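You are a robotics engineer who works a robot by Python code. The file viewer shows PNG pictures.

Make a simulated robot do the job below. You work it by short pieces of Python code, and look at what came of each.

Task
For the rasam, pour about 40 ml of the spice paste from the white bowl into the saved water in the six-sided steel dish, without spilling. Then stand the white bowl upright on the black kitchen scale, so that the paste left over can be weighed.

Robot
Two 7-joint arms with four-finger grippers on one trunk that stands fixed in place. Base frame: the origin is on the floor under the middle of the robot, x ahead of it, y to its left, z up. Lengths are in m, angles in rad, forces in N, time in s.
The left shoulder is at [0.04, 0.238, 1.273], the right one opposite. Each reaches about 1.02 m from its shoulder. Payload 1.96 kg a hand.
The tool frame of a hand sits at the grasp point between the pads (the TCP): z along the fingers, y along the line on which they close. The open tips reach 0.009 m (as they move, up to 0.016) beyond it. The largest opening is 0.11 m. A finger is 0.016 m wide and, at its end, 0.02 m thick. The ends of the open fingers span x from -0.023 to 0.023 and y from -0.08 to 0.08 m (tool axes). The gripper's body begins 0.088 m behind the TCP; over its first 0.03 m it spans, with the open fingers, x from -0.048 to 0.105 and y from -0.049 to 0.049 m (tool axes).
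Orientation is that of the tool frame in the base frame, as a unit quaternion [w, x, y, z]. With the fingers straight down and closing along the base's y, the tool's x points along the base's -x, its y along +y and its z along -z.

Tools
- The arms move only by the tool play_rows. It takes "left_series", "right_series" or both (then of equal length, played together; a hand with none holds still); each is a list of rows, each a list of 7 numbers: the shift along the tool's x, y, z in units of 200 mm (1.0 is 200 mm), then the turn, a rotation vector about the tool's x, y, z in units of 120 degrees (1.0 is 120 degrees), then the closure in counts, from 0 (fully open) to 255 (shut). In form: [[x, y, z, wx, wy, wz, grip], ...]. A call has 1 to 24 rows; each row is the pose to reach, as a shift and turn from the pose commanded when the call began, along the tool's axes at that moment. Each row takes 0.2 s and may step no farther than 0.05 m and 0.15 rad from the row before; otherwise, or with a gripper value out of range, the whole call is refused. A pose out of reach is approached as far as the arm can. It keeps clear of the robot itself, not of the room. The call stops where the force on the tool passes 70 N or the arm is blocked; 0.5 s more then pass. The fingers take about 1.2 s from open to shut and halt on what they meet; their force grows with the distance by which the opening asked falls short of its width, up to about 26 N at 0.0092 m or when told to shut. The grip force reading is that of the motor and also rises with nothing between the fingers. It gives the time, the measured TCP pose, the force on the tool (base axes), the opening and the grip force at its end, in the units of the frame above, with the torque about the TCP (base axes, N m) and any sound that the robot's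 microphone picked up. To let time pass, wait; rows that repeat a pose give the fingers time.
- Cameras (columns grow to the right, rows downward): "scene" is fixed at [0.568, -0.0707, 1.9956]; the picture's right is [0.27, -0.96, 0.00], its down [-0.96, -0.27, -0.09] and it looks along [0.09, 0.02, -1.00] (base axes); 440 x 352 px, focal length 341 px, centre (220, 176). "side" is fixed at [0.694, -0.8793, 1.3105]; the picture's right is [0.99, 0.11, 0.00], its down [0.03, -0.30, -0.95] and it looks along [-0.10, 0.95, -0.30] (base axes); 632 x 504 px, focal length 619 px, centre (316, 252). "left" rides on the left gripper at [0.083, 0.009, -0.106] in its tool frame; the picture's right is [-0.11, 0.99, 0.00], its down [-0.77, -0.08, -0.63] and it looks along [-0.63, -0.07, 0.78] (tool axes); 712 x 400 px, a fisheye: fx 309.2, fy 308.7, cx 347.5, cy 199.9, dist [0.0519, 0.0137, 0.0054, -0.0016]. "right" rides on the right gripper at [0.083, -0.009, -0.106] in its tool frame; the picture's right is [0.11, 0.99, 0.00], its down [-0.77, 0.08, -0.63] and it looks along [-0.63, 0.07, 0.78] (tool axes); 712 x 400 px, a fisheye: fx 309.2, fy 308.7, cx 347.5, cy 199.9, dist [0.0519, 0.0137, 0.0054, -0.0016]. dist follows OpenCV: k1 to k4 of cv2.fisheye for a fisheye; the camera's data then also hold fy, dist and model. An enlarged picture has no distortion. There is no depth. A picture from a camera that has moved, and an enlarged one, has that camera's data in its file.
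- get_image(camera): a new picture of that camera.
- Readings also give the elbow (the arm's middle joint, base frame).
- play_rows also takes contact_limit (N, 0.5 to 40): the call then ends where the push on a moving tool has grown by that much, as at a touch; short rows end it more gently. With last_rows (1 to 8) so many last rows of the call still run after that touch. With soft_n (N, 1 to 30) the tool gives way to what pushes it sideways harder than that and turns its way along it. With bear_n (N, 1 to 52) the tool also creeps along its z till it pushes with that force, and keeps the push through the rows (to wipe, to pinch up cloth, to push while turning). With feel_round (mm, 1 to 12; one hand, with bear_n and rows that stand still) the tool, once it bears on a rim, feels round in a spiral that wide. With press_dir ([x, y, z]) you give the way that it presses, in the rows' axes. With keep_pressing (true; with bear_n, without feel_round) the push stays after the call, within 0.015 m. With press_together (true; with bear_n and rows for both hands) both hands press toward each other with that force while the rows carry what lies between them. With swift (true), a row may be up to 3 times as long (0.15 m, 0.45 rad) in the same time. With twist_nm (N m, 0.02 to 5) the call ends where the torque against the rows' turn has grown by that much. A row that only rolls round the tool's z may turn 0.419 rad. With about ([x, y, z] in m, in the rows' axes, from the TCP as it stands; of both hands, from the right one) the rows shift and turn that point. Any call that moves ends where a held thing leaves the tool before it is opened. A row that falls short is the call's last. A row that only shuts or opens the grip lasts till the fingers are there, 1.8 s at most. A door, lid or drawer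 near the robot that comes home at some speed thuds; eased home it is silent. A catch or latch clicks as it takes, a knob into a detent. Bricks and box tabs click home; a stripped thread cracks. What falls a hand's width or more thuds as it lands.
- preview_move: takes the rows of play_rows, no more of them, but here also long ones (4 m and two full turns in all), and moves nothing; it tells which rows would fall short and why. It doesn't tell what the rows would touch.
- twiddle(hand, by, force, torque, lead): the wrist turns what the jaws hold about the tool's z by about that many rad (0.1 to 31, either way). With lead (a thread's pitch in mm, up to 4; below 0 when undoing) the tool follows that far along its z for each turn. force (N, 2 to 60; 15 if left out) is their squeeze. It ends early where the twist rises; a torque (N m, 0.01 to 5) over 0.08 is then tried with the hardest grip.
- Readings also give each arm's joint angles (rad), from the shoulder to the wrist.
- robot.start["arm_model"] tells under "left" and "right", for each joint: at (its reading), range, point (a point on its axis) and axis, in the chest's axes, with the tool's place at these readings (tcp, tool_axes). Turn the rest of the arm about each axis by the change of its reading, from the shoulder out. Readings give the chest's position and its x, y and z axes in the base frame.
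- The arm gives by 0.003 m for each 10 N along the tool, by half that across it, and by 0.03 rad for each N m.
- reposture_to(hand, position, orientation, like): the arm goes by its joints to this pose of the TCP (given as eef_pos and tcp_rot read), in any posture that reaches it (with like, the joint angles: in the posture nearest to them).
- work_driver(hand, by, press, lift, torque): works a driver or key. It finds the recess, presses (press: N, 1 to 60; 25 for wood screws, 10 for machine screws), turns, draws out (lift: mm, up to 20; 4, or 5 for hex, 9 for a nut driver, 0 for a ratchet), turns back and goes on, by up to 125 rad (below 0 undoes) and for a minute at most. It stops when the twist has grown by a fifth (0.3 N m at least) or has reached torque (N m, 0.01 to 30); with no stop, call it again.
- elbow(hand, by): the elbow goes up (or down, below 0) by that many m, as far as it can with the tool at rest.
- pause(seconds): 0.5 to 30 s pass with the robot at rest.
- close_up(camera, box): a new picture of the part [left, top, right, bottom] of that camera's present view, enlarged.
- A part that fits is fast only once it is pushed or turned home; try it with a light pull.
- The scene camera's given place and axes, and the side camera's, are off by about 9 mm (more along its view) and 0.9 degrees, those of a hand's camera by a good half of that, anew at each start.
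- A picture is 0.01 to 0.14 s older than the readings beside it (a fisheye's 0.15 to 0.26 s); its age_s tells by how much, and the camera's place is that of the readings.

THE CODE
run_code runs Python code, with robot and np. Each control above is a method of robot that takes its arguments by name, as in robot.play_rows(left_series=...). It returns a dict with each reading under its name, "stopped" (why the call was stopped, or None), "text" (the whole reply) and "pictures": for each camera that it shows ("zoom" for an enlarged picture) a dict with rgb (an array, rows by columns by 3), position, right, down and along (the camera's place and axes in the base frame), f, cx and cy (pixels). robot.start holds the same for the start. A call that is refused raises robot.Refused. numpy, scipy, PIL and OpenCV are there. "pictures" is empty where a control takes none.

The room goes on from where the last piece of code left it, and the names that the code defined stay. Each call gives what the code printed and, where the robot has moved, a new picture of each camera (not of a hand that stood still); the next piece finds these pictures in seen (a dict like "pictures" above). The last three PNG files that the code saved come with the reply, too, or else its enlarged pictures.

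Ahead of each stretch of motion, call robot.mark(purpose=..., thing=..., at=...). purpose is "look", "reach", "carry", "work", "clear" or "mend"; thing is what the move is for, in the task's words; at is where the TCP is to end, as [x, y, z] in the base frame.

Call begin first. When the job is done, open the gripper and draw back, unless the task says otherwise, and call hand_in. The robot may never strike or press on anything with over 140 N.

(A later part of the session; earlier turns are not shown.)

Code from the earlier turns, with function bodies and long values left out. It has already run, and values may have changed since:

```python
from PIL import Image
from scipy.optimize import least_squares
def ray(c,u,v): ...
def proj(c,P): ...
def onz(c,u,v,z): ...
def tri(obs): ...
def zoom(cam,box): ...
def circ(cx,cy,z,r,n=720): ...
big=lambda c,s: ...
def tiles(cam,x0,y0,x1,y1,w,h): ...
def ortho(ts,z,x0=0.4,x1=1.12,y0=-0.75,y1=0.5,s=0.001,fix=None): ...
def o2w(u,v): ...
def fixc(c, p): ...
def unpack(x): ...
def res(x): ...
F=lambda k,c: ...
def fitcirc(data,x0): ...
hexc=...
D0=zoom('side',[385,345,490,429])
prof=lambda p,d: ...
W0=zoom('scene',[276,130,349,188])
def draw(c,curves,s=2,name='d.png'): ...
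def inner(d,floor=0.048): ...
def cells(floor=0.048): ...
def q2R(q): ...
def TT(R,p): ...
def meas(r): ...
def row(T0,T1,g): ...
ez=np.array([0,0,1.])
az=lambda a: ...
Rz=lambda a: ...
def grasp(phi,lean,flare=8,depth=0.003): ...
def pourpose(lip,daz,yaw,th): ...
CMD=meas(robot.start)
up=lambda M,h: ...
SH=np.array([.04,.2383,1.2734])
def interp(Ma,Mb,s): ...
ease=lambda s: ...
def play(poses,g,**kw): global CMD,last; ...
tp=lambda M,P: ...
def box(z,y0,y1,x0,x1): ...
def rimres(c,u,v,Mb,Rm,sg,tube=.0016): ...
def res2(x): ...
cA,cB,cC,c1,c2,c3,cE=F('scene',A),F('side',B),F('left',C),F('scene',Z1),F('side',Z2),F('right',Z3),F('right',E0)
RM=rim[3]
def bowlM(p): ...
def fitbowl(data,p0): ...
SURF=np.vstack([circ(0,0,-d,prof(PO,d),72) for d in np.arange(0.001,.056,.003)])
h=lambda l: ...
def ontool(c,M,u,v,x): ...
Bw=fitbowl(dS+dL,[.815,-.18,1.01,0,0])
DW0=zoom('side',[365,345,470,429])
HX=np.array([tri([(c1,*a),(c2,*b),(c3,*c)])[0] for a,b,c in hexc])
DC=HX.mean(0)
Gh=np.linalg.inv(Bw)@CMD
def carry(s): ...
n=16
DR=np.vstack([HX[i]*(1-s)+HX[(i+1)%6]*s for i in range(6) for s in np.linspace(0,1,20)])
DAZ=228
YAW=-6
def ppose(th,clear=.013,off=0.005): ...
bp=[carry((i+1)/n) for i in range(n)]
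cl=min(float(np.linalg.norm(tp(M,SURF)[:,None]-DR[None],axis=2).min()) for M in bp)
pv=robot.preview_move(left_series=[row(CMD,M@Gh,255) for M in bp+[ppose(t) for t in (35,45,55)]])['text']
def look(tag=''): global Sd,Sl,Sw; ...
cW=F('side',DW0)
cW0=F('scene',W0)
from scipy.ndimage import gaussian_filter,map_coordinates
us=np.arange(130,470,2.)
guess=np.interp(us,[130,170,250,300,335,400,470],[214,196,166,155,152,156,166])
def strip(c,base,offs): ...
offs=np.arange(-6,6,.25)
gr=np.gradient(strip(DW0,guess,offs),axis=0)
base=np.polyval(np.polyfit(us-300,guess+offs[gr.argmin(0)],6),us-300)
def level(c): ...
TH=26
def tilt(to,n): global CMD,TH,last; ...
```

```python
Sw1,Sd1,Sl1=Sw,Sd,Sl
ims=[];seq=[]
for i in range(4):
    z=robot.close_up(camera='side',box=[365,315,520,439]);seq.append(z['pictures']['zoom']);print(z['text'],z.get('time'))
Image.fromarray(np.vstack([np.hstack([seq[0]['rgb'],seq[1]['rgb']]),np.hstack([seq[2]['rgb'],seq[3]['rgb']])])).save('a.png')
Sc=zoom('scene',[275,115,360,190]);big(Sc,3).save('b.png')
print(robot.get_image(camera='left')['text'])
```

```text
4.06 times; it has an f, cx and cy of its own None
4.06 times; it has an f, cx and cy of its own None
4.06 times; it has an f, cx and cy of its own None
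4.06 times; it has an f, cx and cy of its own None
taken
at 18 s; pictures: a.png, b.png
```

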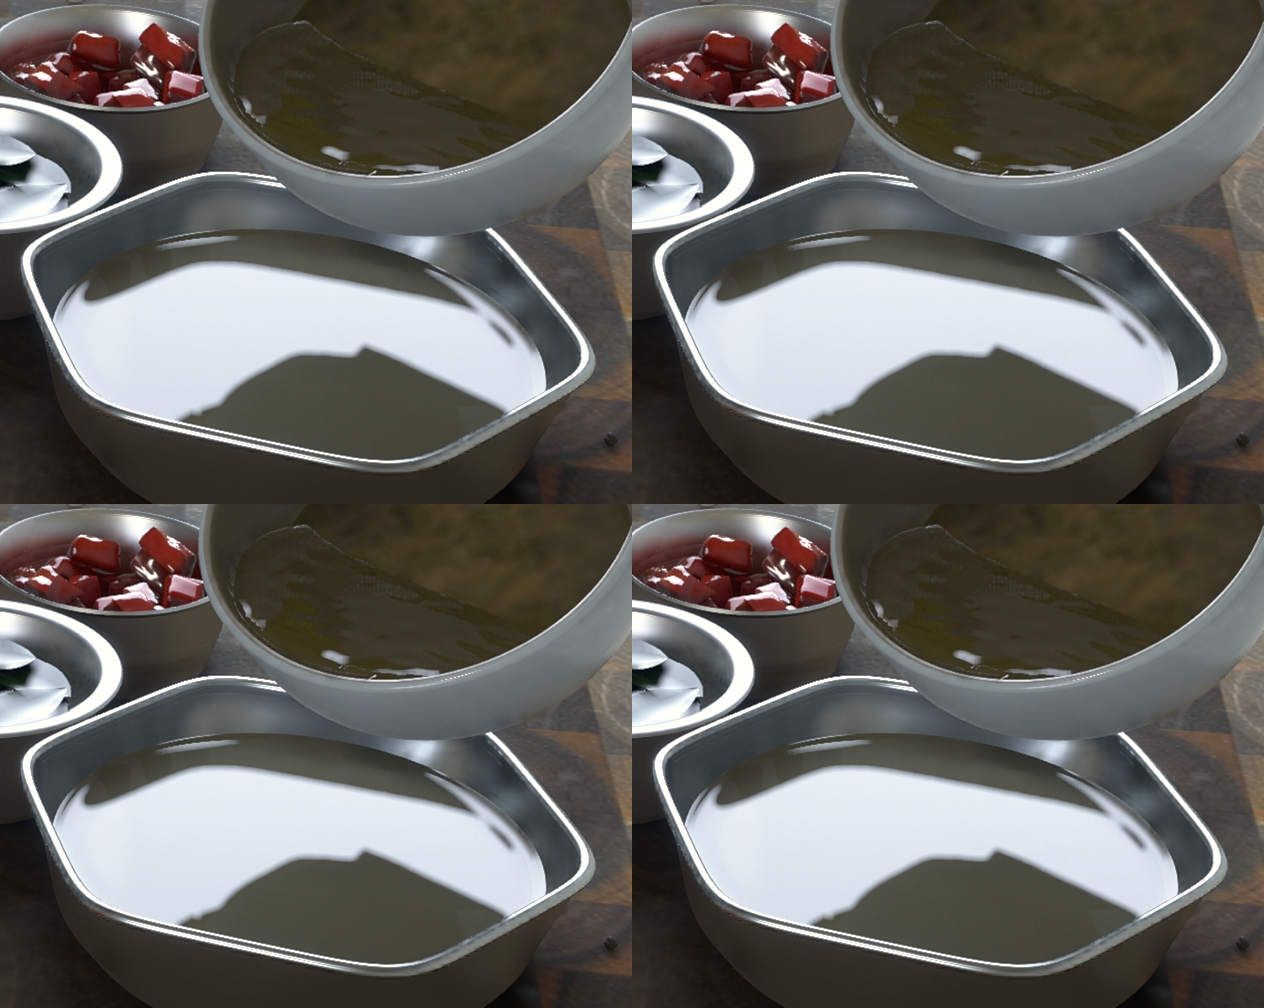

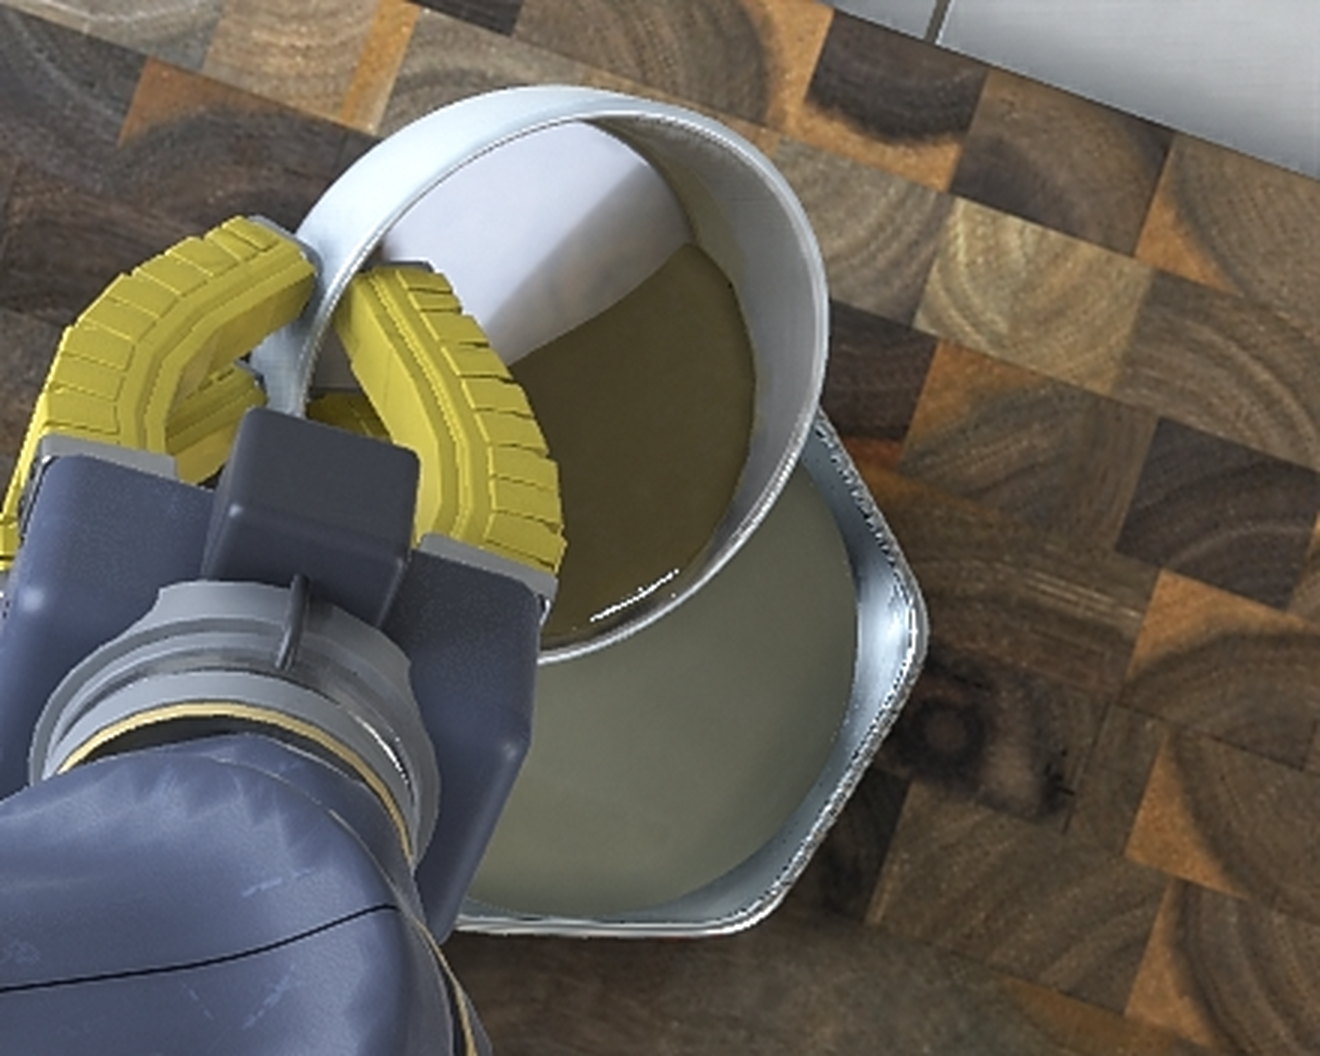

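```python
DW1=zoom('side',[365,345,470,429]);DW1b=zoom('side',[412,345,517,429])
PB1=zoom('side',[408,268,533,368]);PL1=zoom('left',[155,60,325,230]);WL1=zoom('left',[50,0,325,110])
Image.fromarray(np.vstack([np.hstack([DW0['rgb'],D0['rgb']]),np.hstack([DW1['rgb'],DW1b['rgb']])])).save('a.png')
def bright(c,s,gm=.6):return Image.fromarray((255*(np.array(big(c,s))/255.)**gm).astype(np.uint8))
bright(PB1,2).save('b.png');bright(PL1,2).save('c.png')
```

```text
at 18 s; pictures: a.png, b.png, c.png
```

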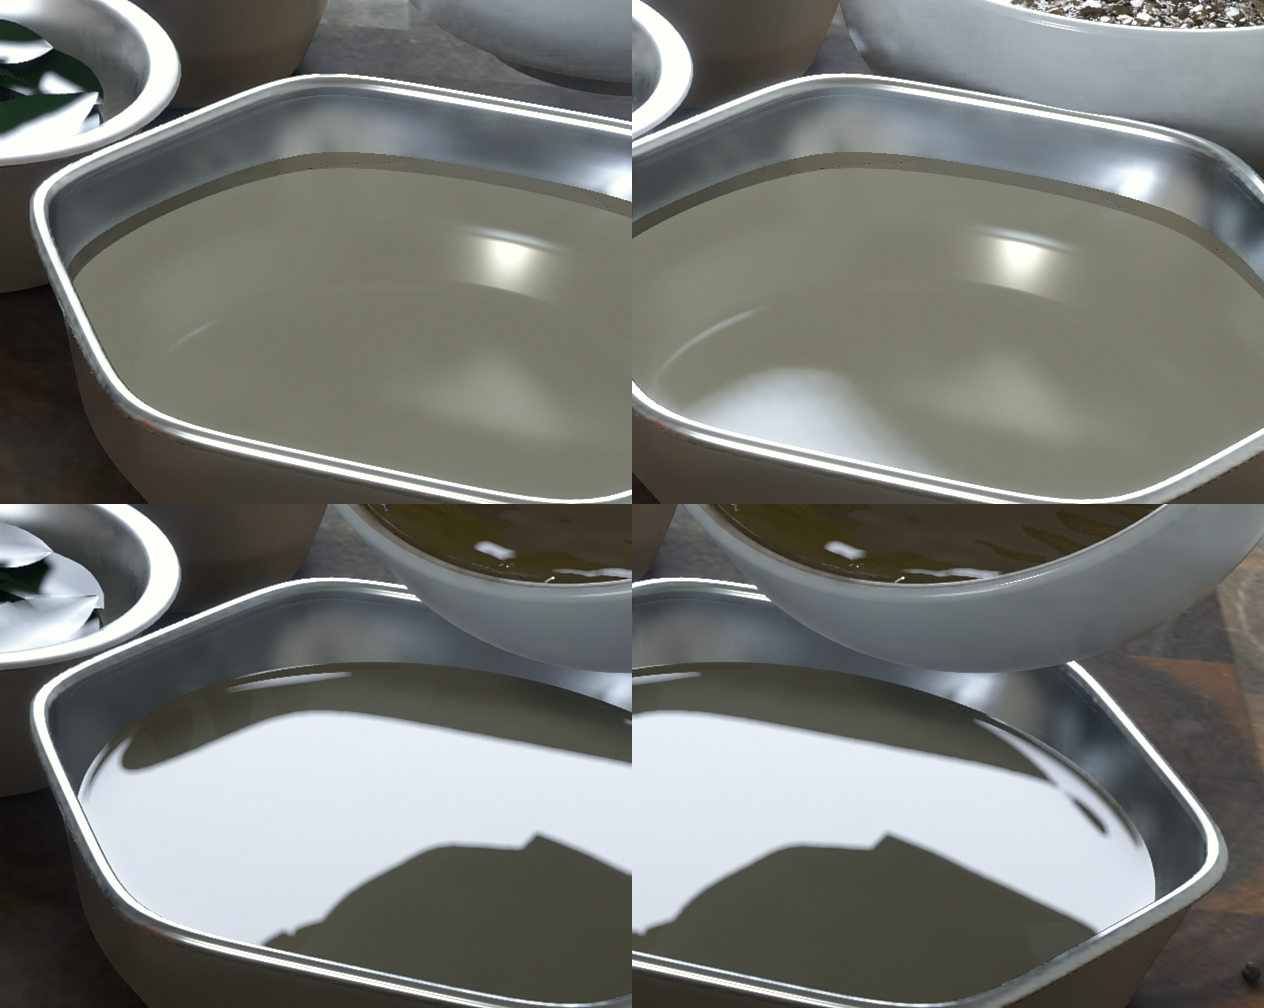

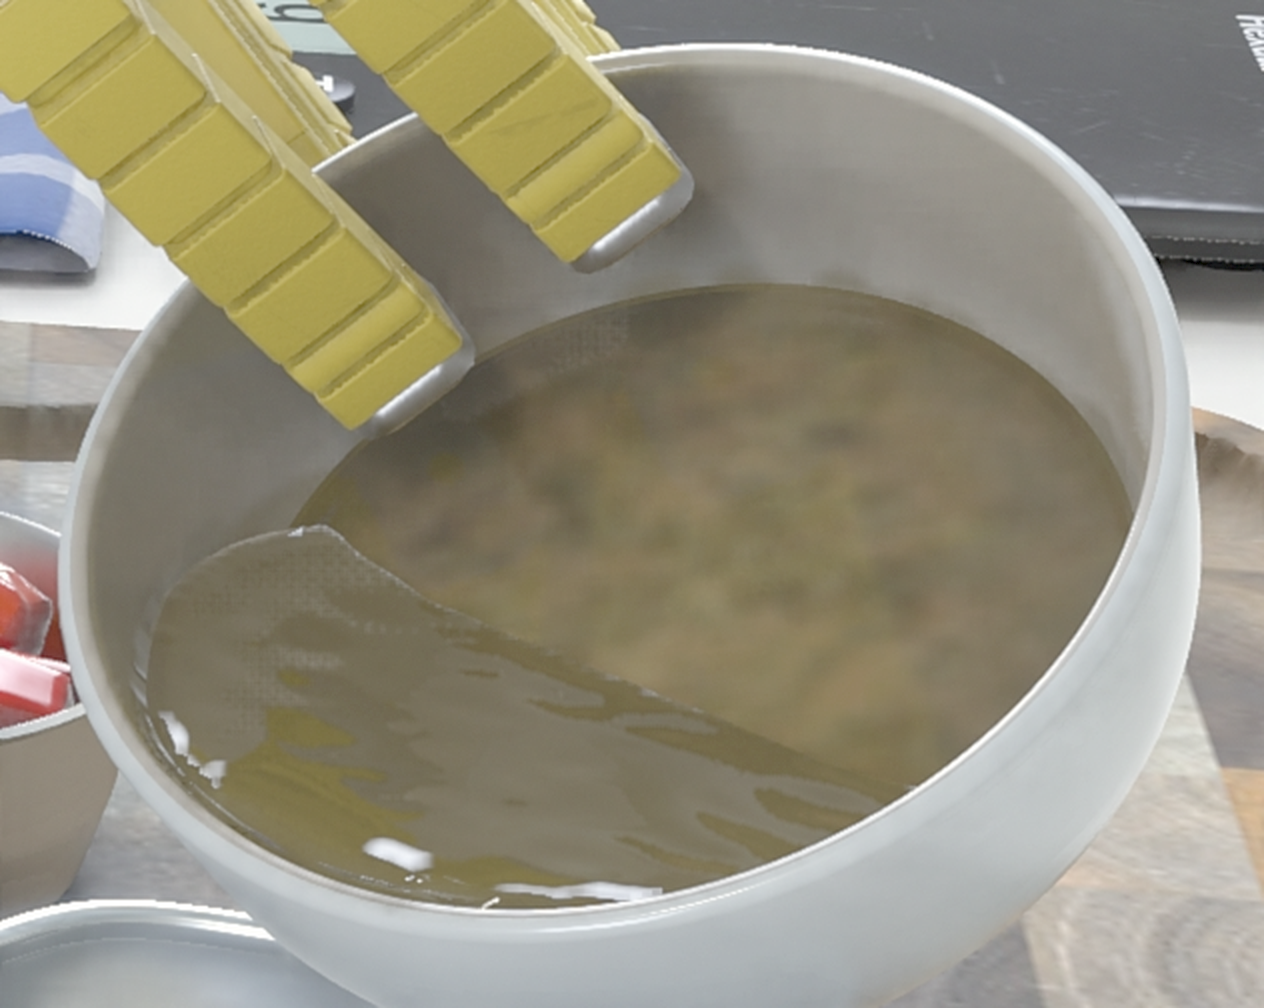

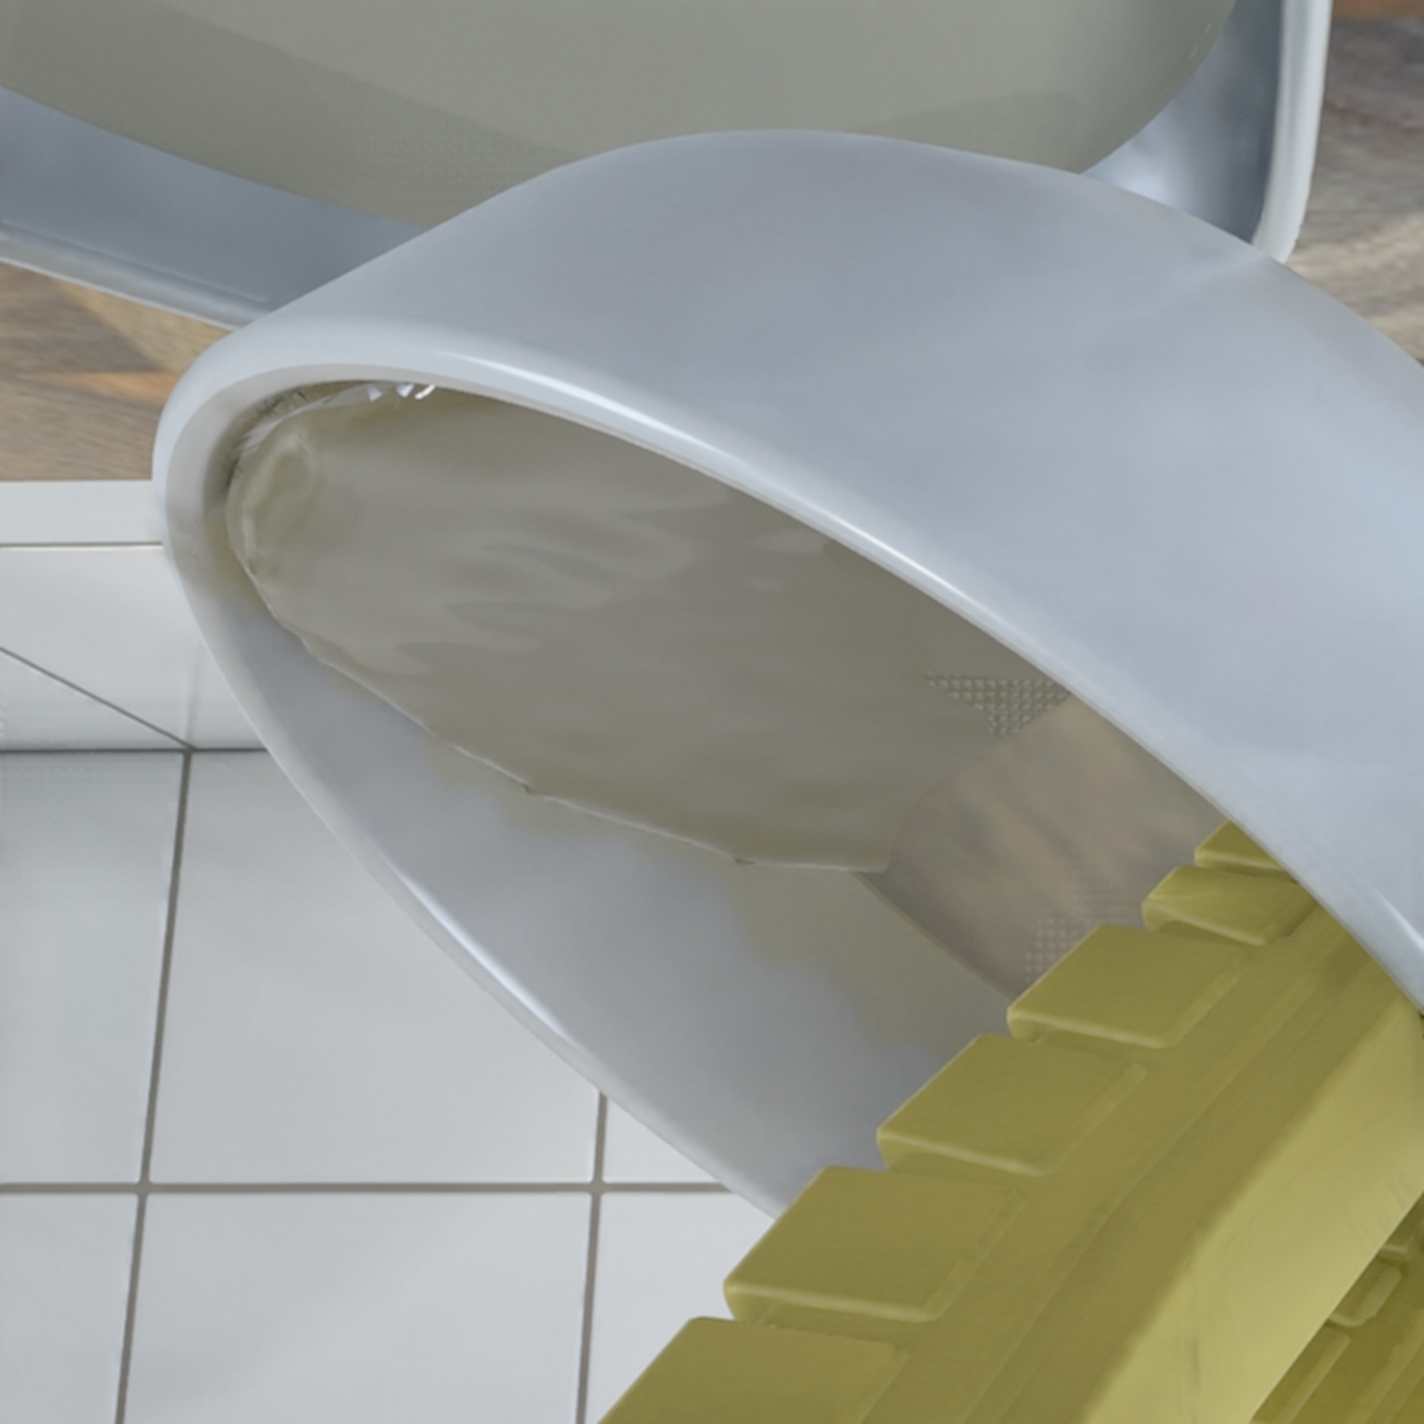

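```python
Bp1=fitbowl([(F('side',PB1),h([(58,580),(740,42),(1000,111),(1130,222),(110,380),(370,133)]),1),(F('side',PB1),h([(520,910),(800,850),(1060,655),(1155,390),(250,838),(84,580)]),-1)],[*ppose(34)[:3,3],.4,-.4]);print(ppose(34)[:3,3])
def inb(c,Mb):
    c=dict(c);Ri=Mb[:3,:3].T;c['position']=Ri@(c['position']-Mb[:3,3])
    for k in('right','down','along'):c[k]=Ri@c[k]
    return c
def disc(c,Mb,pp):
    c=inb(c,Mb);s=least_squares(lambda p:[1000*(np.hypot(*onz(c,u,v,-p[0])[:2])-p[1]) for u,v in pp],[.03,.048]);print('disc depth,r',s.x.round(4),np.abs(s.fun).max().round(2))
disc(F('side',PB1),Bp1,h([(295,520),(340,462),(560,320),(760,283),(950,320),(1060,400),(1128,510)]))
us=np.arange(360,530,1.)
guess=np.interp(us,[360,400,450,500,530],[158,159,163,173,180])
offs=np.arange(-6,6,.25);gr=np.gradient(strip(DW1,guess,offs),axis=0)
base=np.polyval(np.polyfit(us-450,guess+offs[gr.argmin(0)],3),us-450)
print(level(DW1),level(DW0))
cW=F('side',DW1);print([round(float(np.hypot(*(onz(cW,u,v,.96)-DC)[:2])),4) for u,v in zip(us[::40],base[::40])])
Q=onz(cW,us[85],base[85],.96);e=(Q-DC)*[1,1,0];e/=np.linalg.norm(e);print('px/mm',proj(cW,Q)-proj(cW,Q+ez*.001+e*.00013))
r=tilt(40,8)
Sw=zoom('side',[365,345,470,429]);print(level(Sw));Sd=zoom('side',[345,255,545,415])
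big(Sd,2).save('a.png');Image.fromarray(np.hstack([DW1['rgb'],Sw['rgb']])).save('b.png')
```

```text
centre [ 0.7946 -0.2613  1.0458] tilt 33.1 toward az -134.0 res 0.32
[ 0.79500617 -0.26270206  1.04621792]
disc depth,r [0.0295 0.0487] 0.31
([np.float64(-0.0), np.float64(-0.0), np.float64(-0.0), np.float64(-0.0), np.float64(-0.0)], 0.0) ([np.float64(3.75), np.float64(2.0), np.float64(-0.5), np.float64(-1.75), np.float64(-1.75)], -1.2)
[0.062, 0.062, 0.062, 0.062, 0.062]
px/mm [[-0.35255719  5.0092597 ]]
20.2 None [0.7, -0.2, -3.4] [0.13, 0.03, 0.0] 0.0028
([np.float64(4.5), np.float64(2.0), np.float64(-0.25), np.float64(-1.5), np.float64(-1.5)], -0.6)
at 20 s; pictures: scene, left, side, a.png, b.png
```

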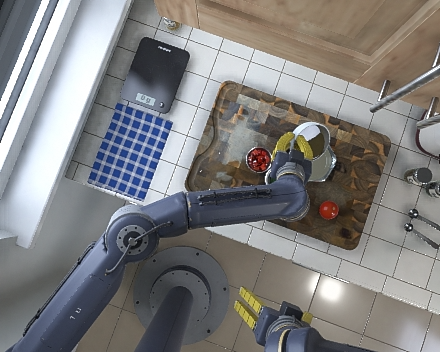

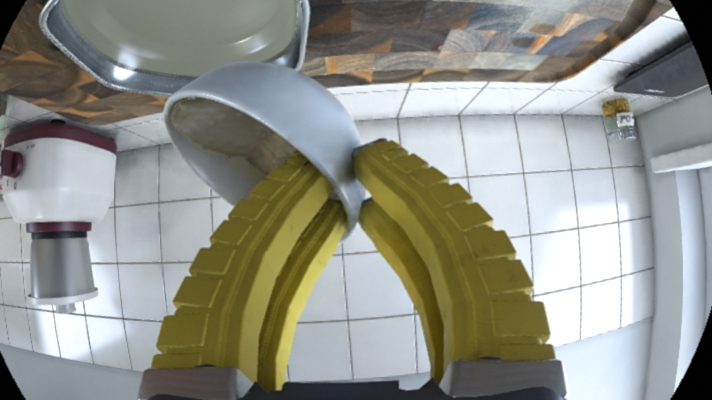

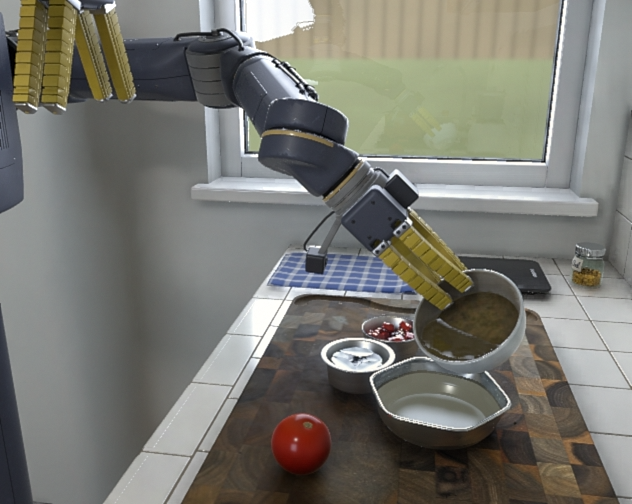

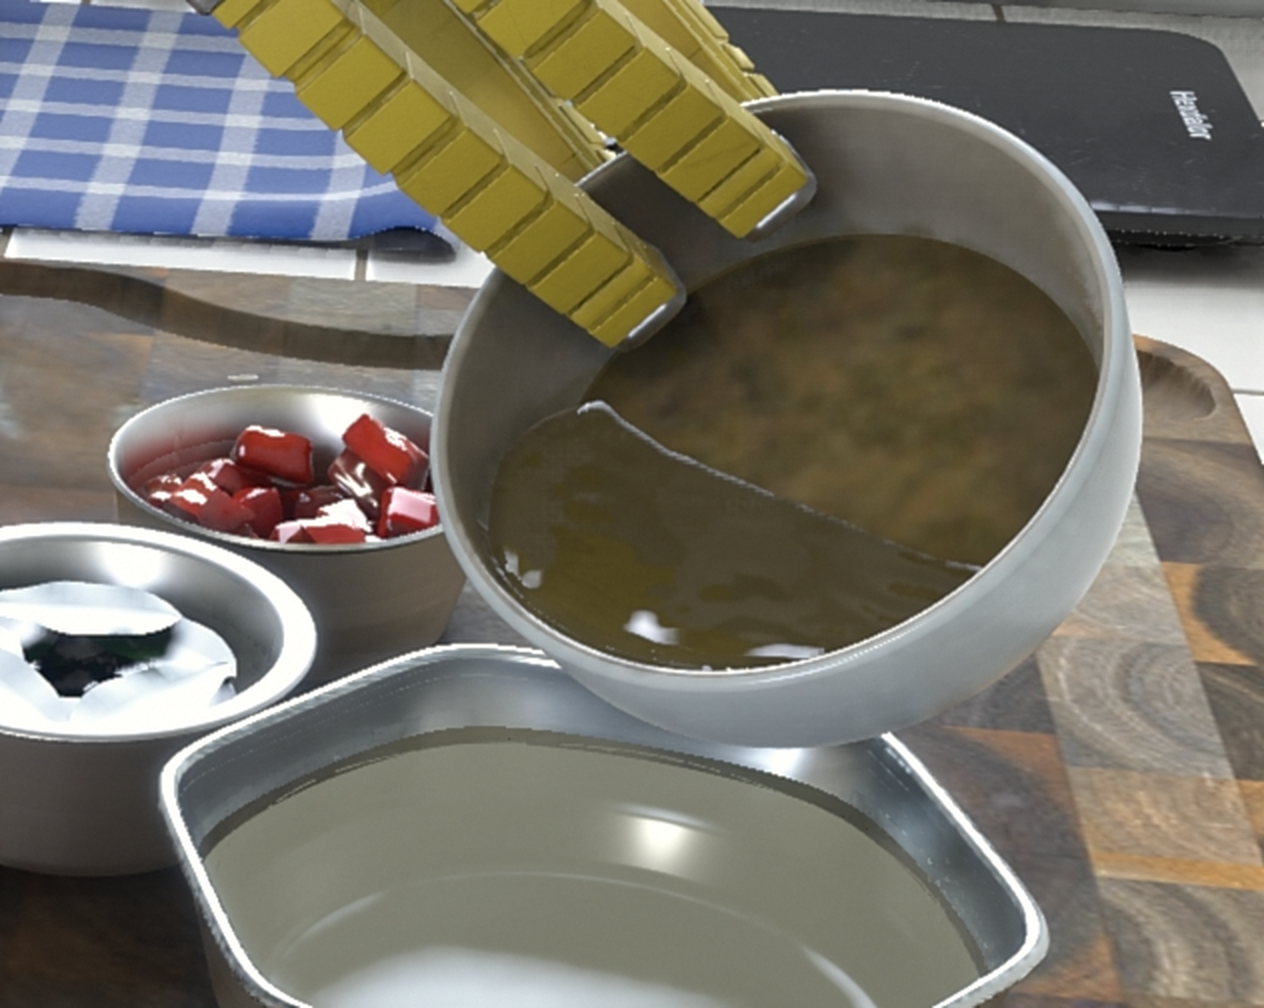

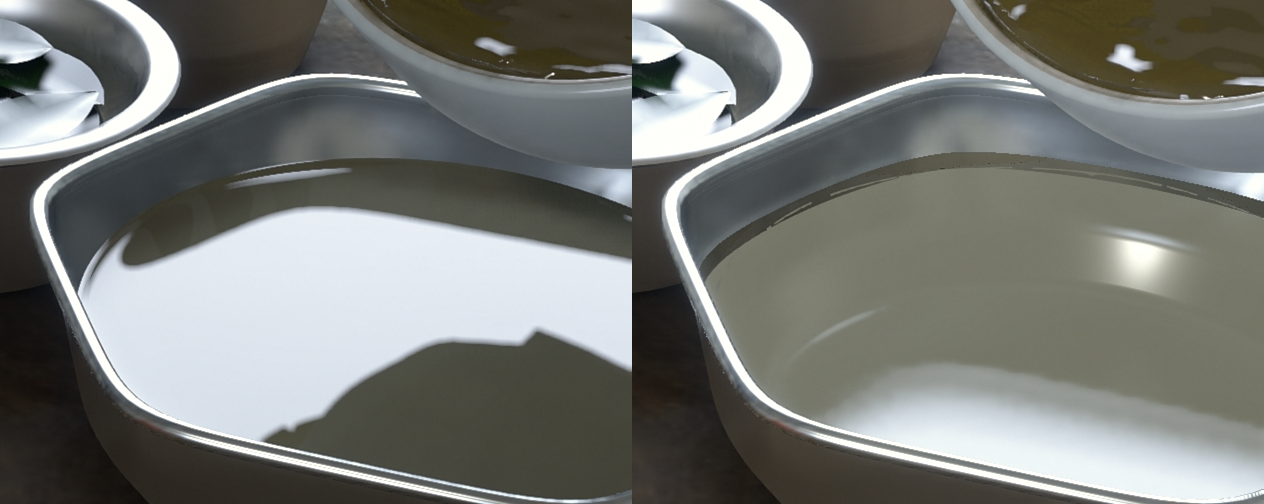

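```python
Sw=zoom('side',[365,345,470,429]);print(level(Sw))
PB2=zoom('side',[405,262,545,374]);PL2=zoom('left',[155,60,325,230])
Sw2=zoom('side',[365,345,470,429]);print(level(Sw2))
Image.fromarray(np.hstack([Sw['rgb'],Sw2['rgb']])).save('a.png');bright(PB2,2).save('b.png');bright(PL2,2).save('c.png')
```

```text
([np.float64(4.5), np.float64(2.0), np.float64(-0.25), np.float64(-1.5), np.float64(-1.5)], -0.6)
([np.float64(4.5), np.float64(2.0), np.float64(-0.25), np.float64(-1.5), np.float64(-1.5)], -0.6)
at 20 s; pictures: a.png, b.png, c.png
```

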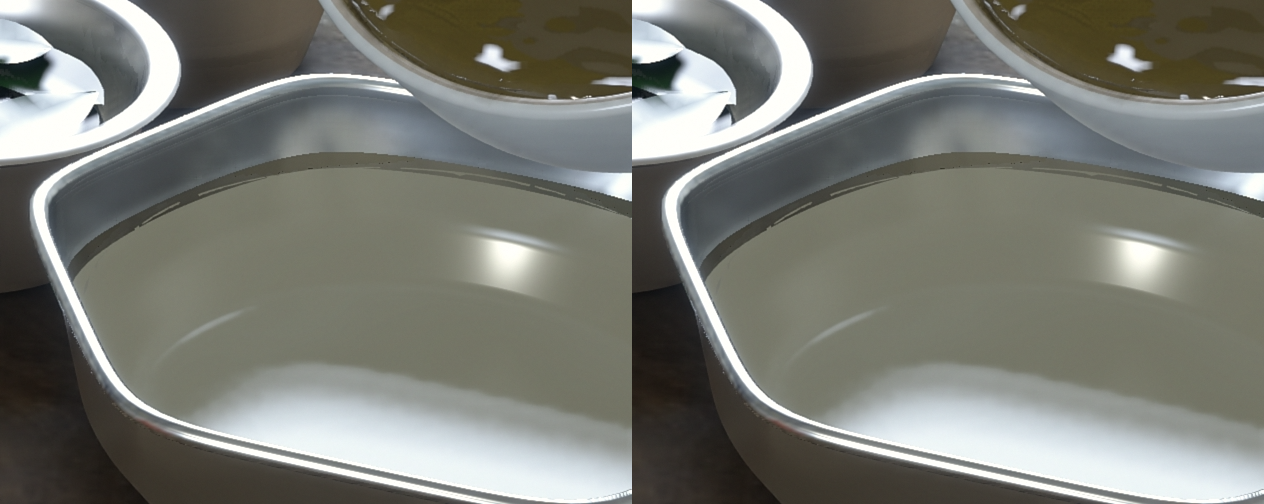

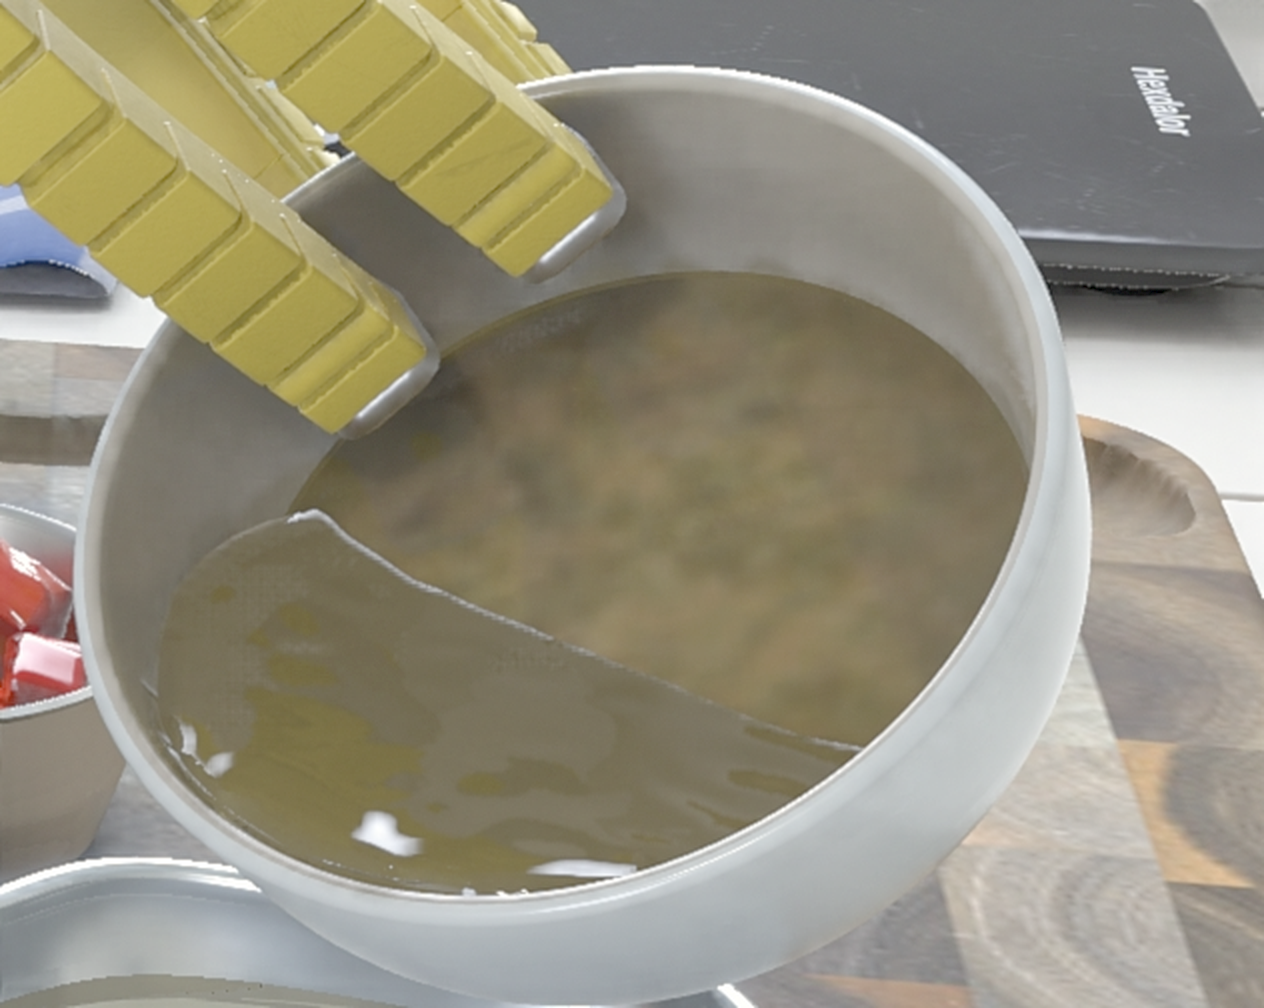

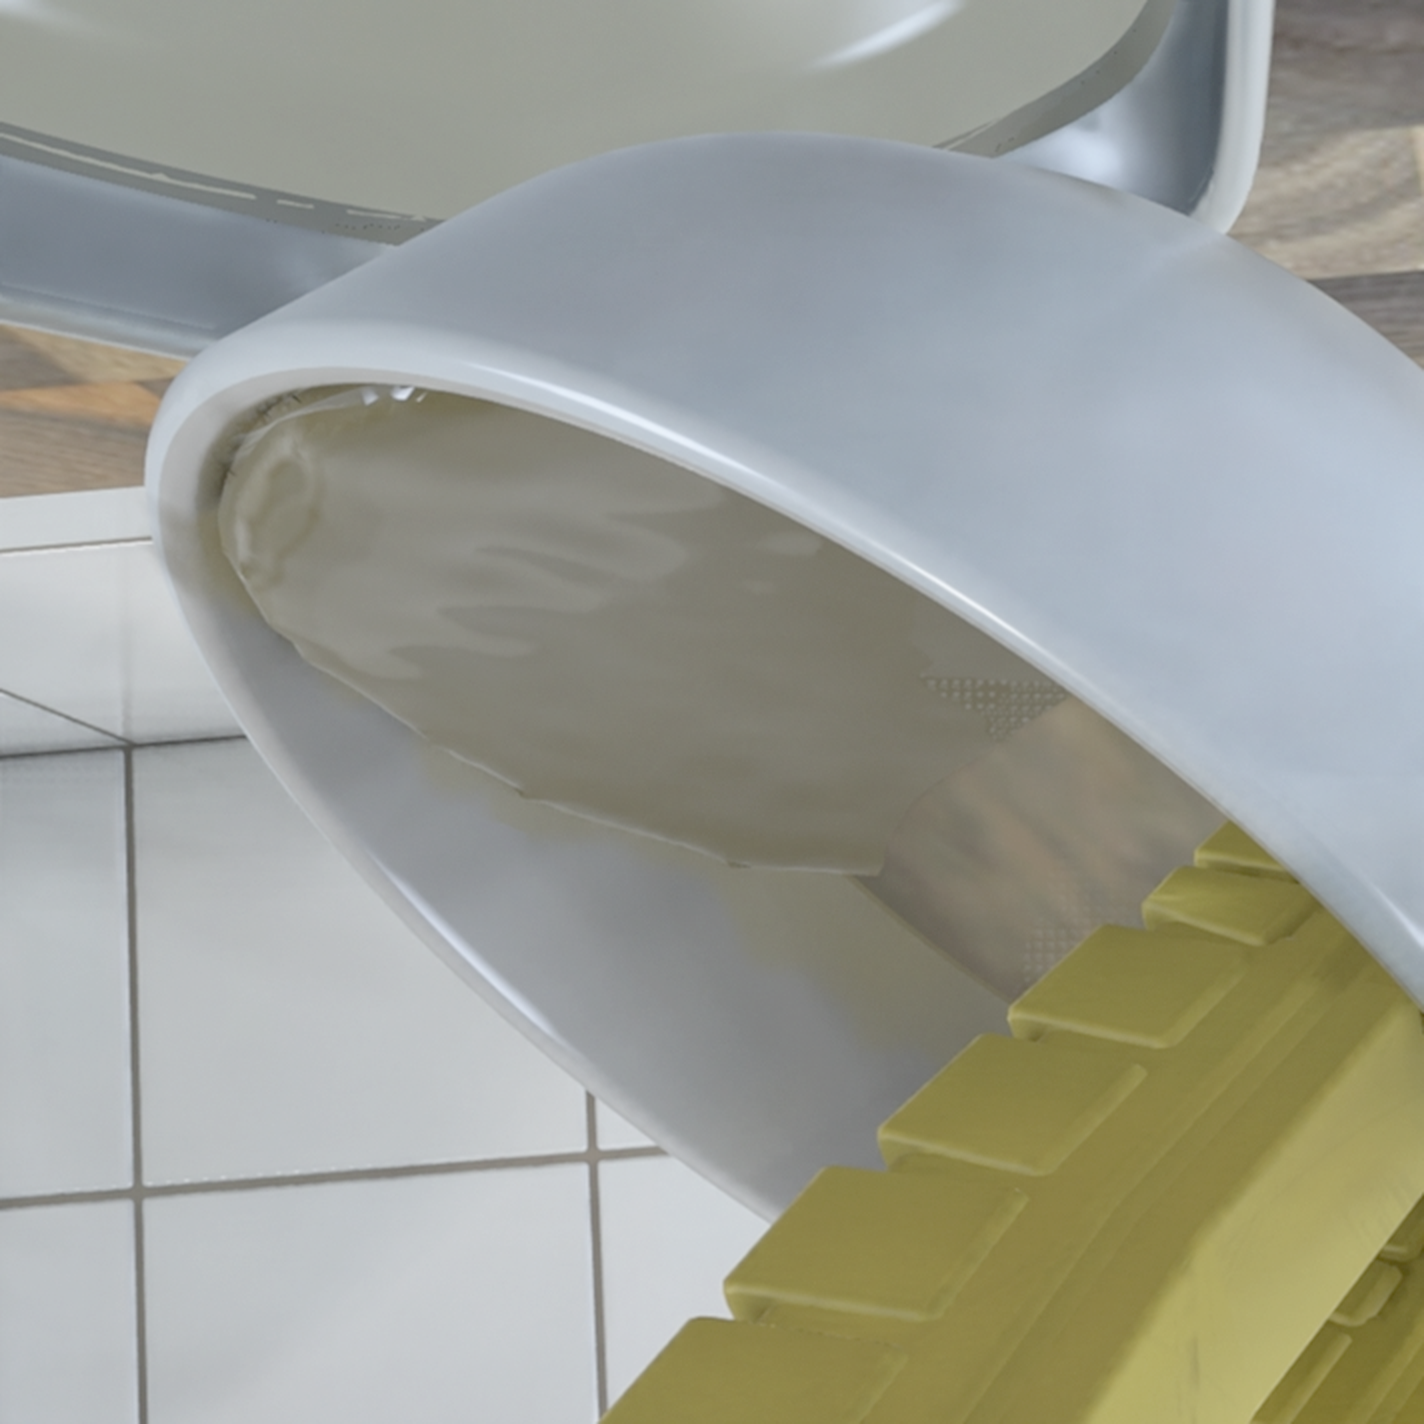

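```python
def ppose(th,clear=.013,off=0.005,k=None):
    k=KY if k is None else k
    dy=-k*max(0,th-40)
    M=pourpose([*(DC+az(DAZ)*off)[:2],0],DAZ+dy,YAW+dy,th)
    return up(M,DC[2]+clear-tp(M,SURF)[:,2].min())
for k in (0,.4,.7,1.):
    ths=list(range(45,95,5))
    print(k,robot.preview_move(left_series=[row(CMD,ppose(t,k=k)@Gh,255) for t in ths])['text'][:200],tp(ppose(80,k=k)@Gh,[.105,0,-.088]).round(3))
```

```text
0 left hand would fall short: row 5, 6, 7, 8, 9, 10 (row 5: joint 2, 5 at its end (1 is at the shoulder); short by 0.003 m and 0.052 rad; no clear posture reaches the last pose from here; it does with t [[ 0.629 -0.223  1.004]]
0.4 left hand would fall short: row 8, 9, 10 (row 8: joint 2, 5 at its end (1 is at the shoulder); short by 0.008 m and 0.122 rad; another posture of the arm reaches the last pose) [[ 0.655 -0.189  1.004]]
0.7 left hand would fall short: row 8, 9, 10 (row 8: joint 2, 5 at its end (1 is at the shoulder); short by 0.005 m and 0.105 rad; another posture of the arm reaches the last pose) [[ 0.68  -0.169  1.004]]
1.0 left hand would fall short: row 7, 8, 9, 10 (row 7: the arm would meet the robot's body; short by 0.003 m and 0.07 rad; another posture of the arm reaches the last pose) [[ 0.708 -0.155  1.004]]
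at 20 s; pictures: scene, side
```

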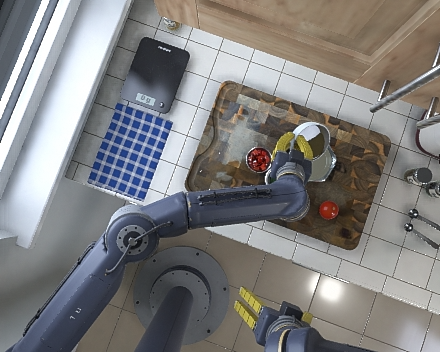

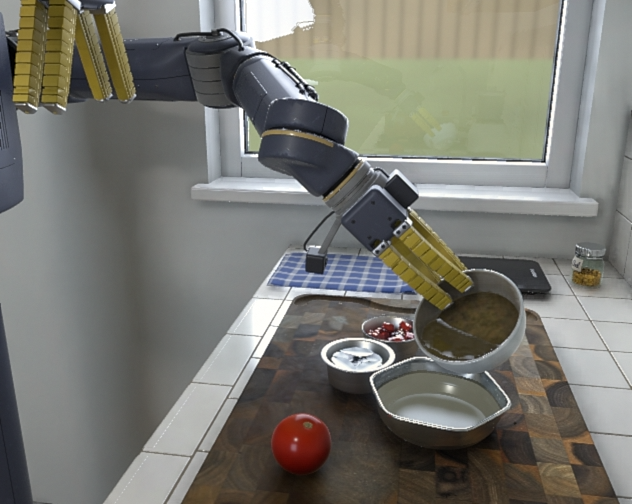

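```python
KY=.3
r=tilt(45,6)
Sd=zoom('side',[345,255,545,415]);Sw=zoom('side',[365,345,470,429]);print(level(Sw))
big(Sd,2).save('a.png');Image.fromarray(np.hstack([DW1['rgb'],Sw['rgb']])).save('b.png')
```

```text
21.5 None [0.0, 0.1, -3.4] [0.12, 0.04, 0.02] 0.0028
([np.float64(-4.0), np.float64(-4.75), np.float64(-1.75), np.float64(23.75), np.float64(33.0)], -4.3)
at 22 s; pictures: scene, left, side, a.png, b.png
```

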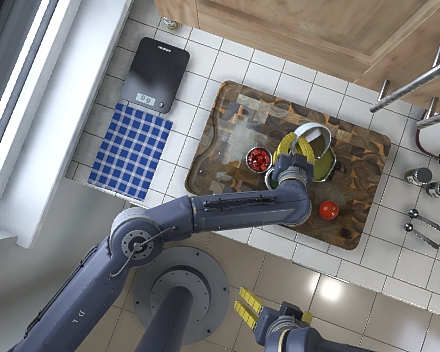

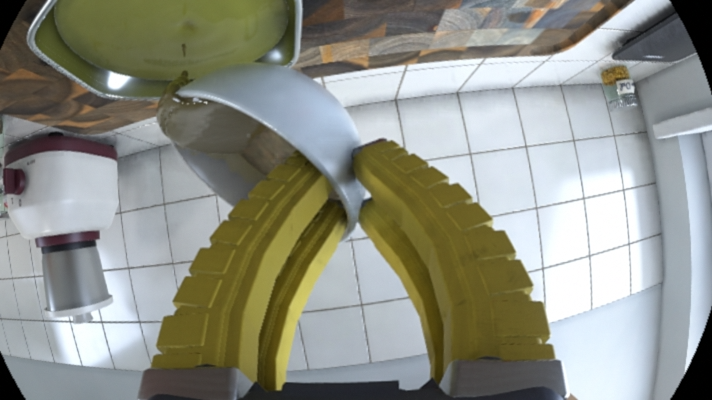

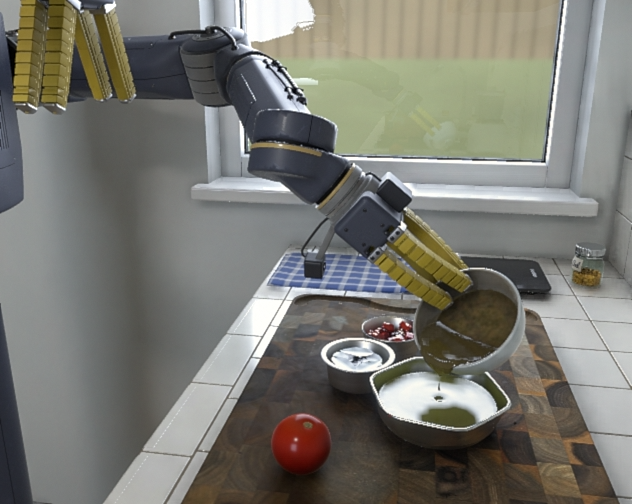

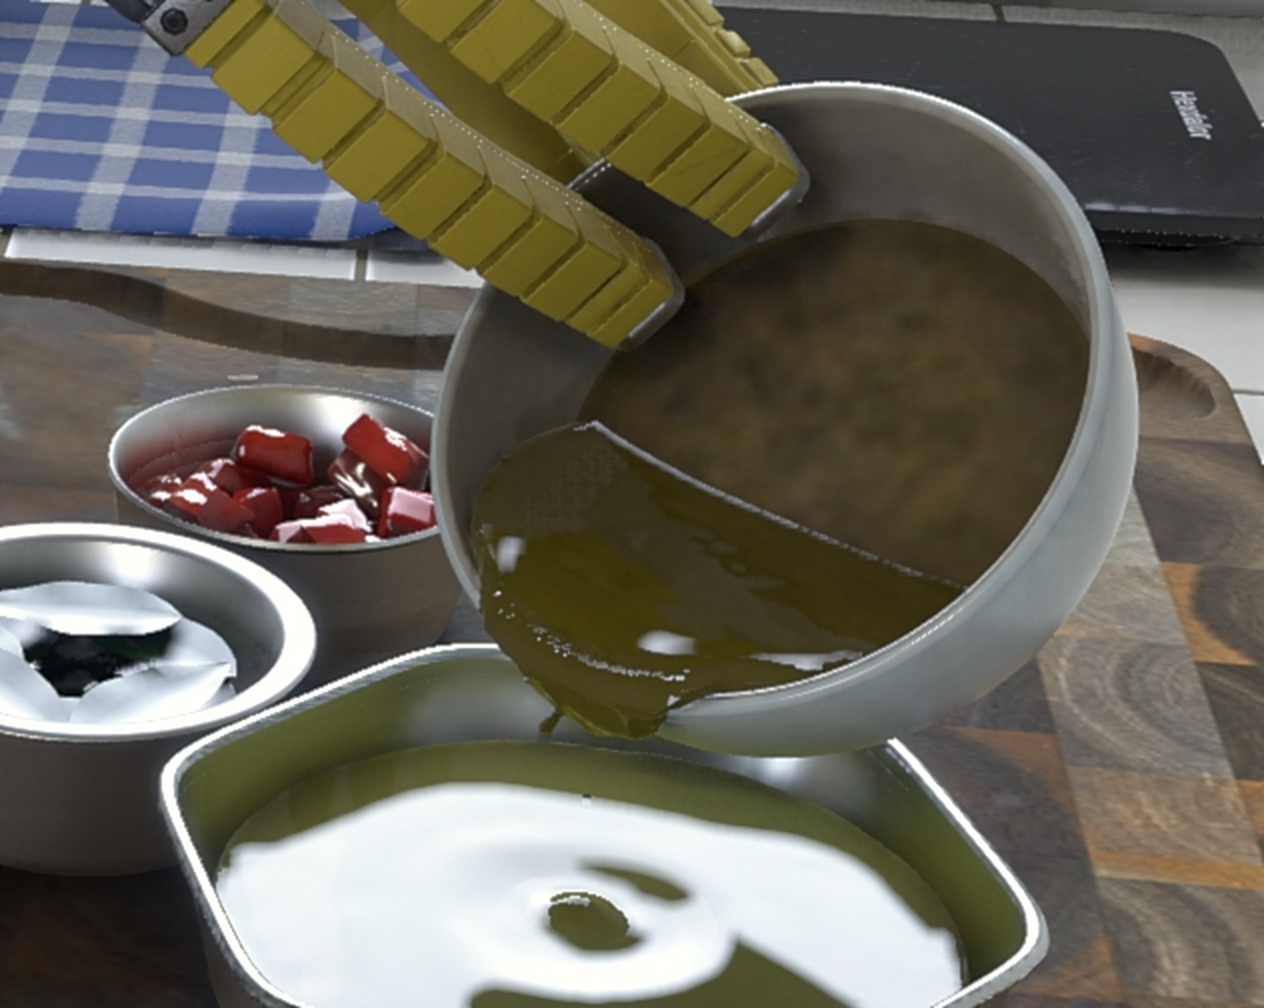

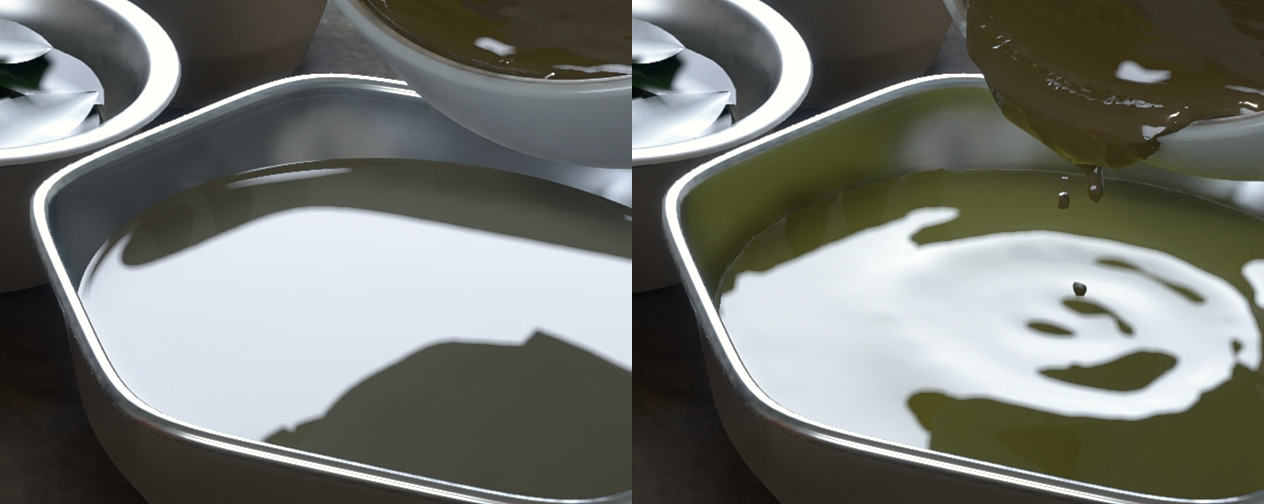

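```python
r=robot.pause(seconds=1.0);print(r['time'],r.get('left_mean force'),r['left_ft_force'],r['left_wrist_torque'])
Sw=zoom('side',[365,345,470,429]);PB3=zoom('side',[405,262,545,374])
Image.fromarray(np.hstack([DW1['rgb'],Sw['rgb']])).save('a.png');bright(PB3,2).save('b.png')
```

```text
25.0 [0.04, 0.1, -3.17] [-0.3, -0.8, -2.3] [0.15, 0.07, 0.01]
at 25 s; pictures: scene, side, a.png, b.png
```

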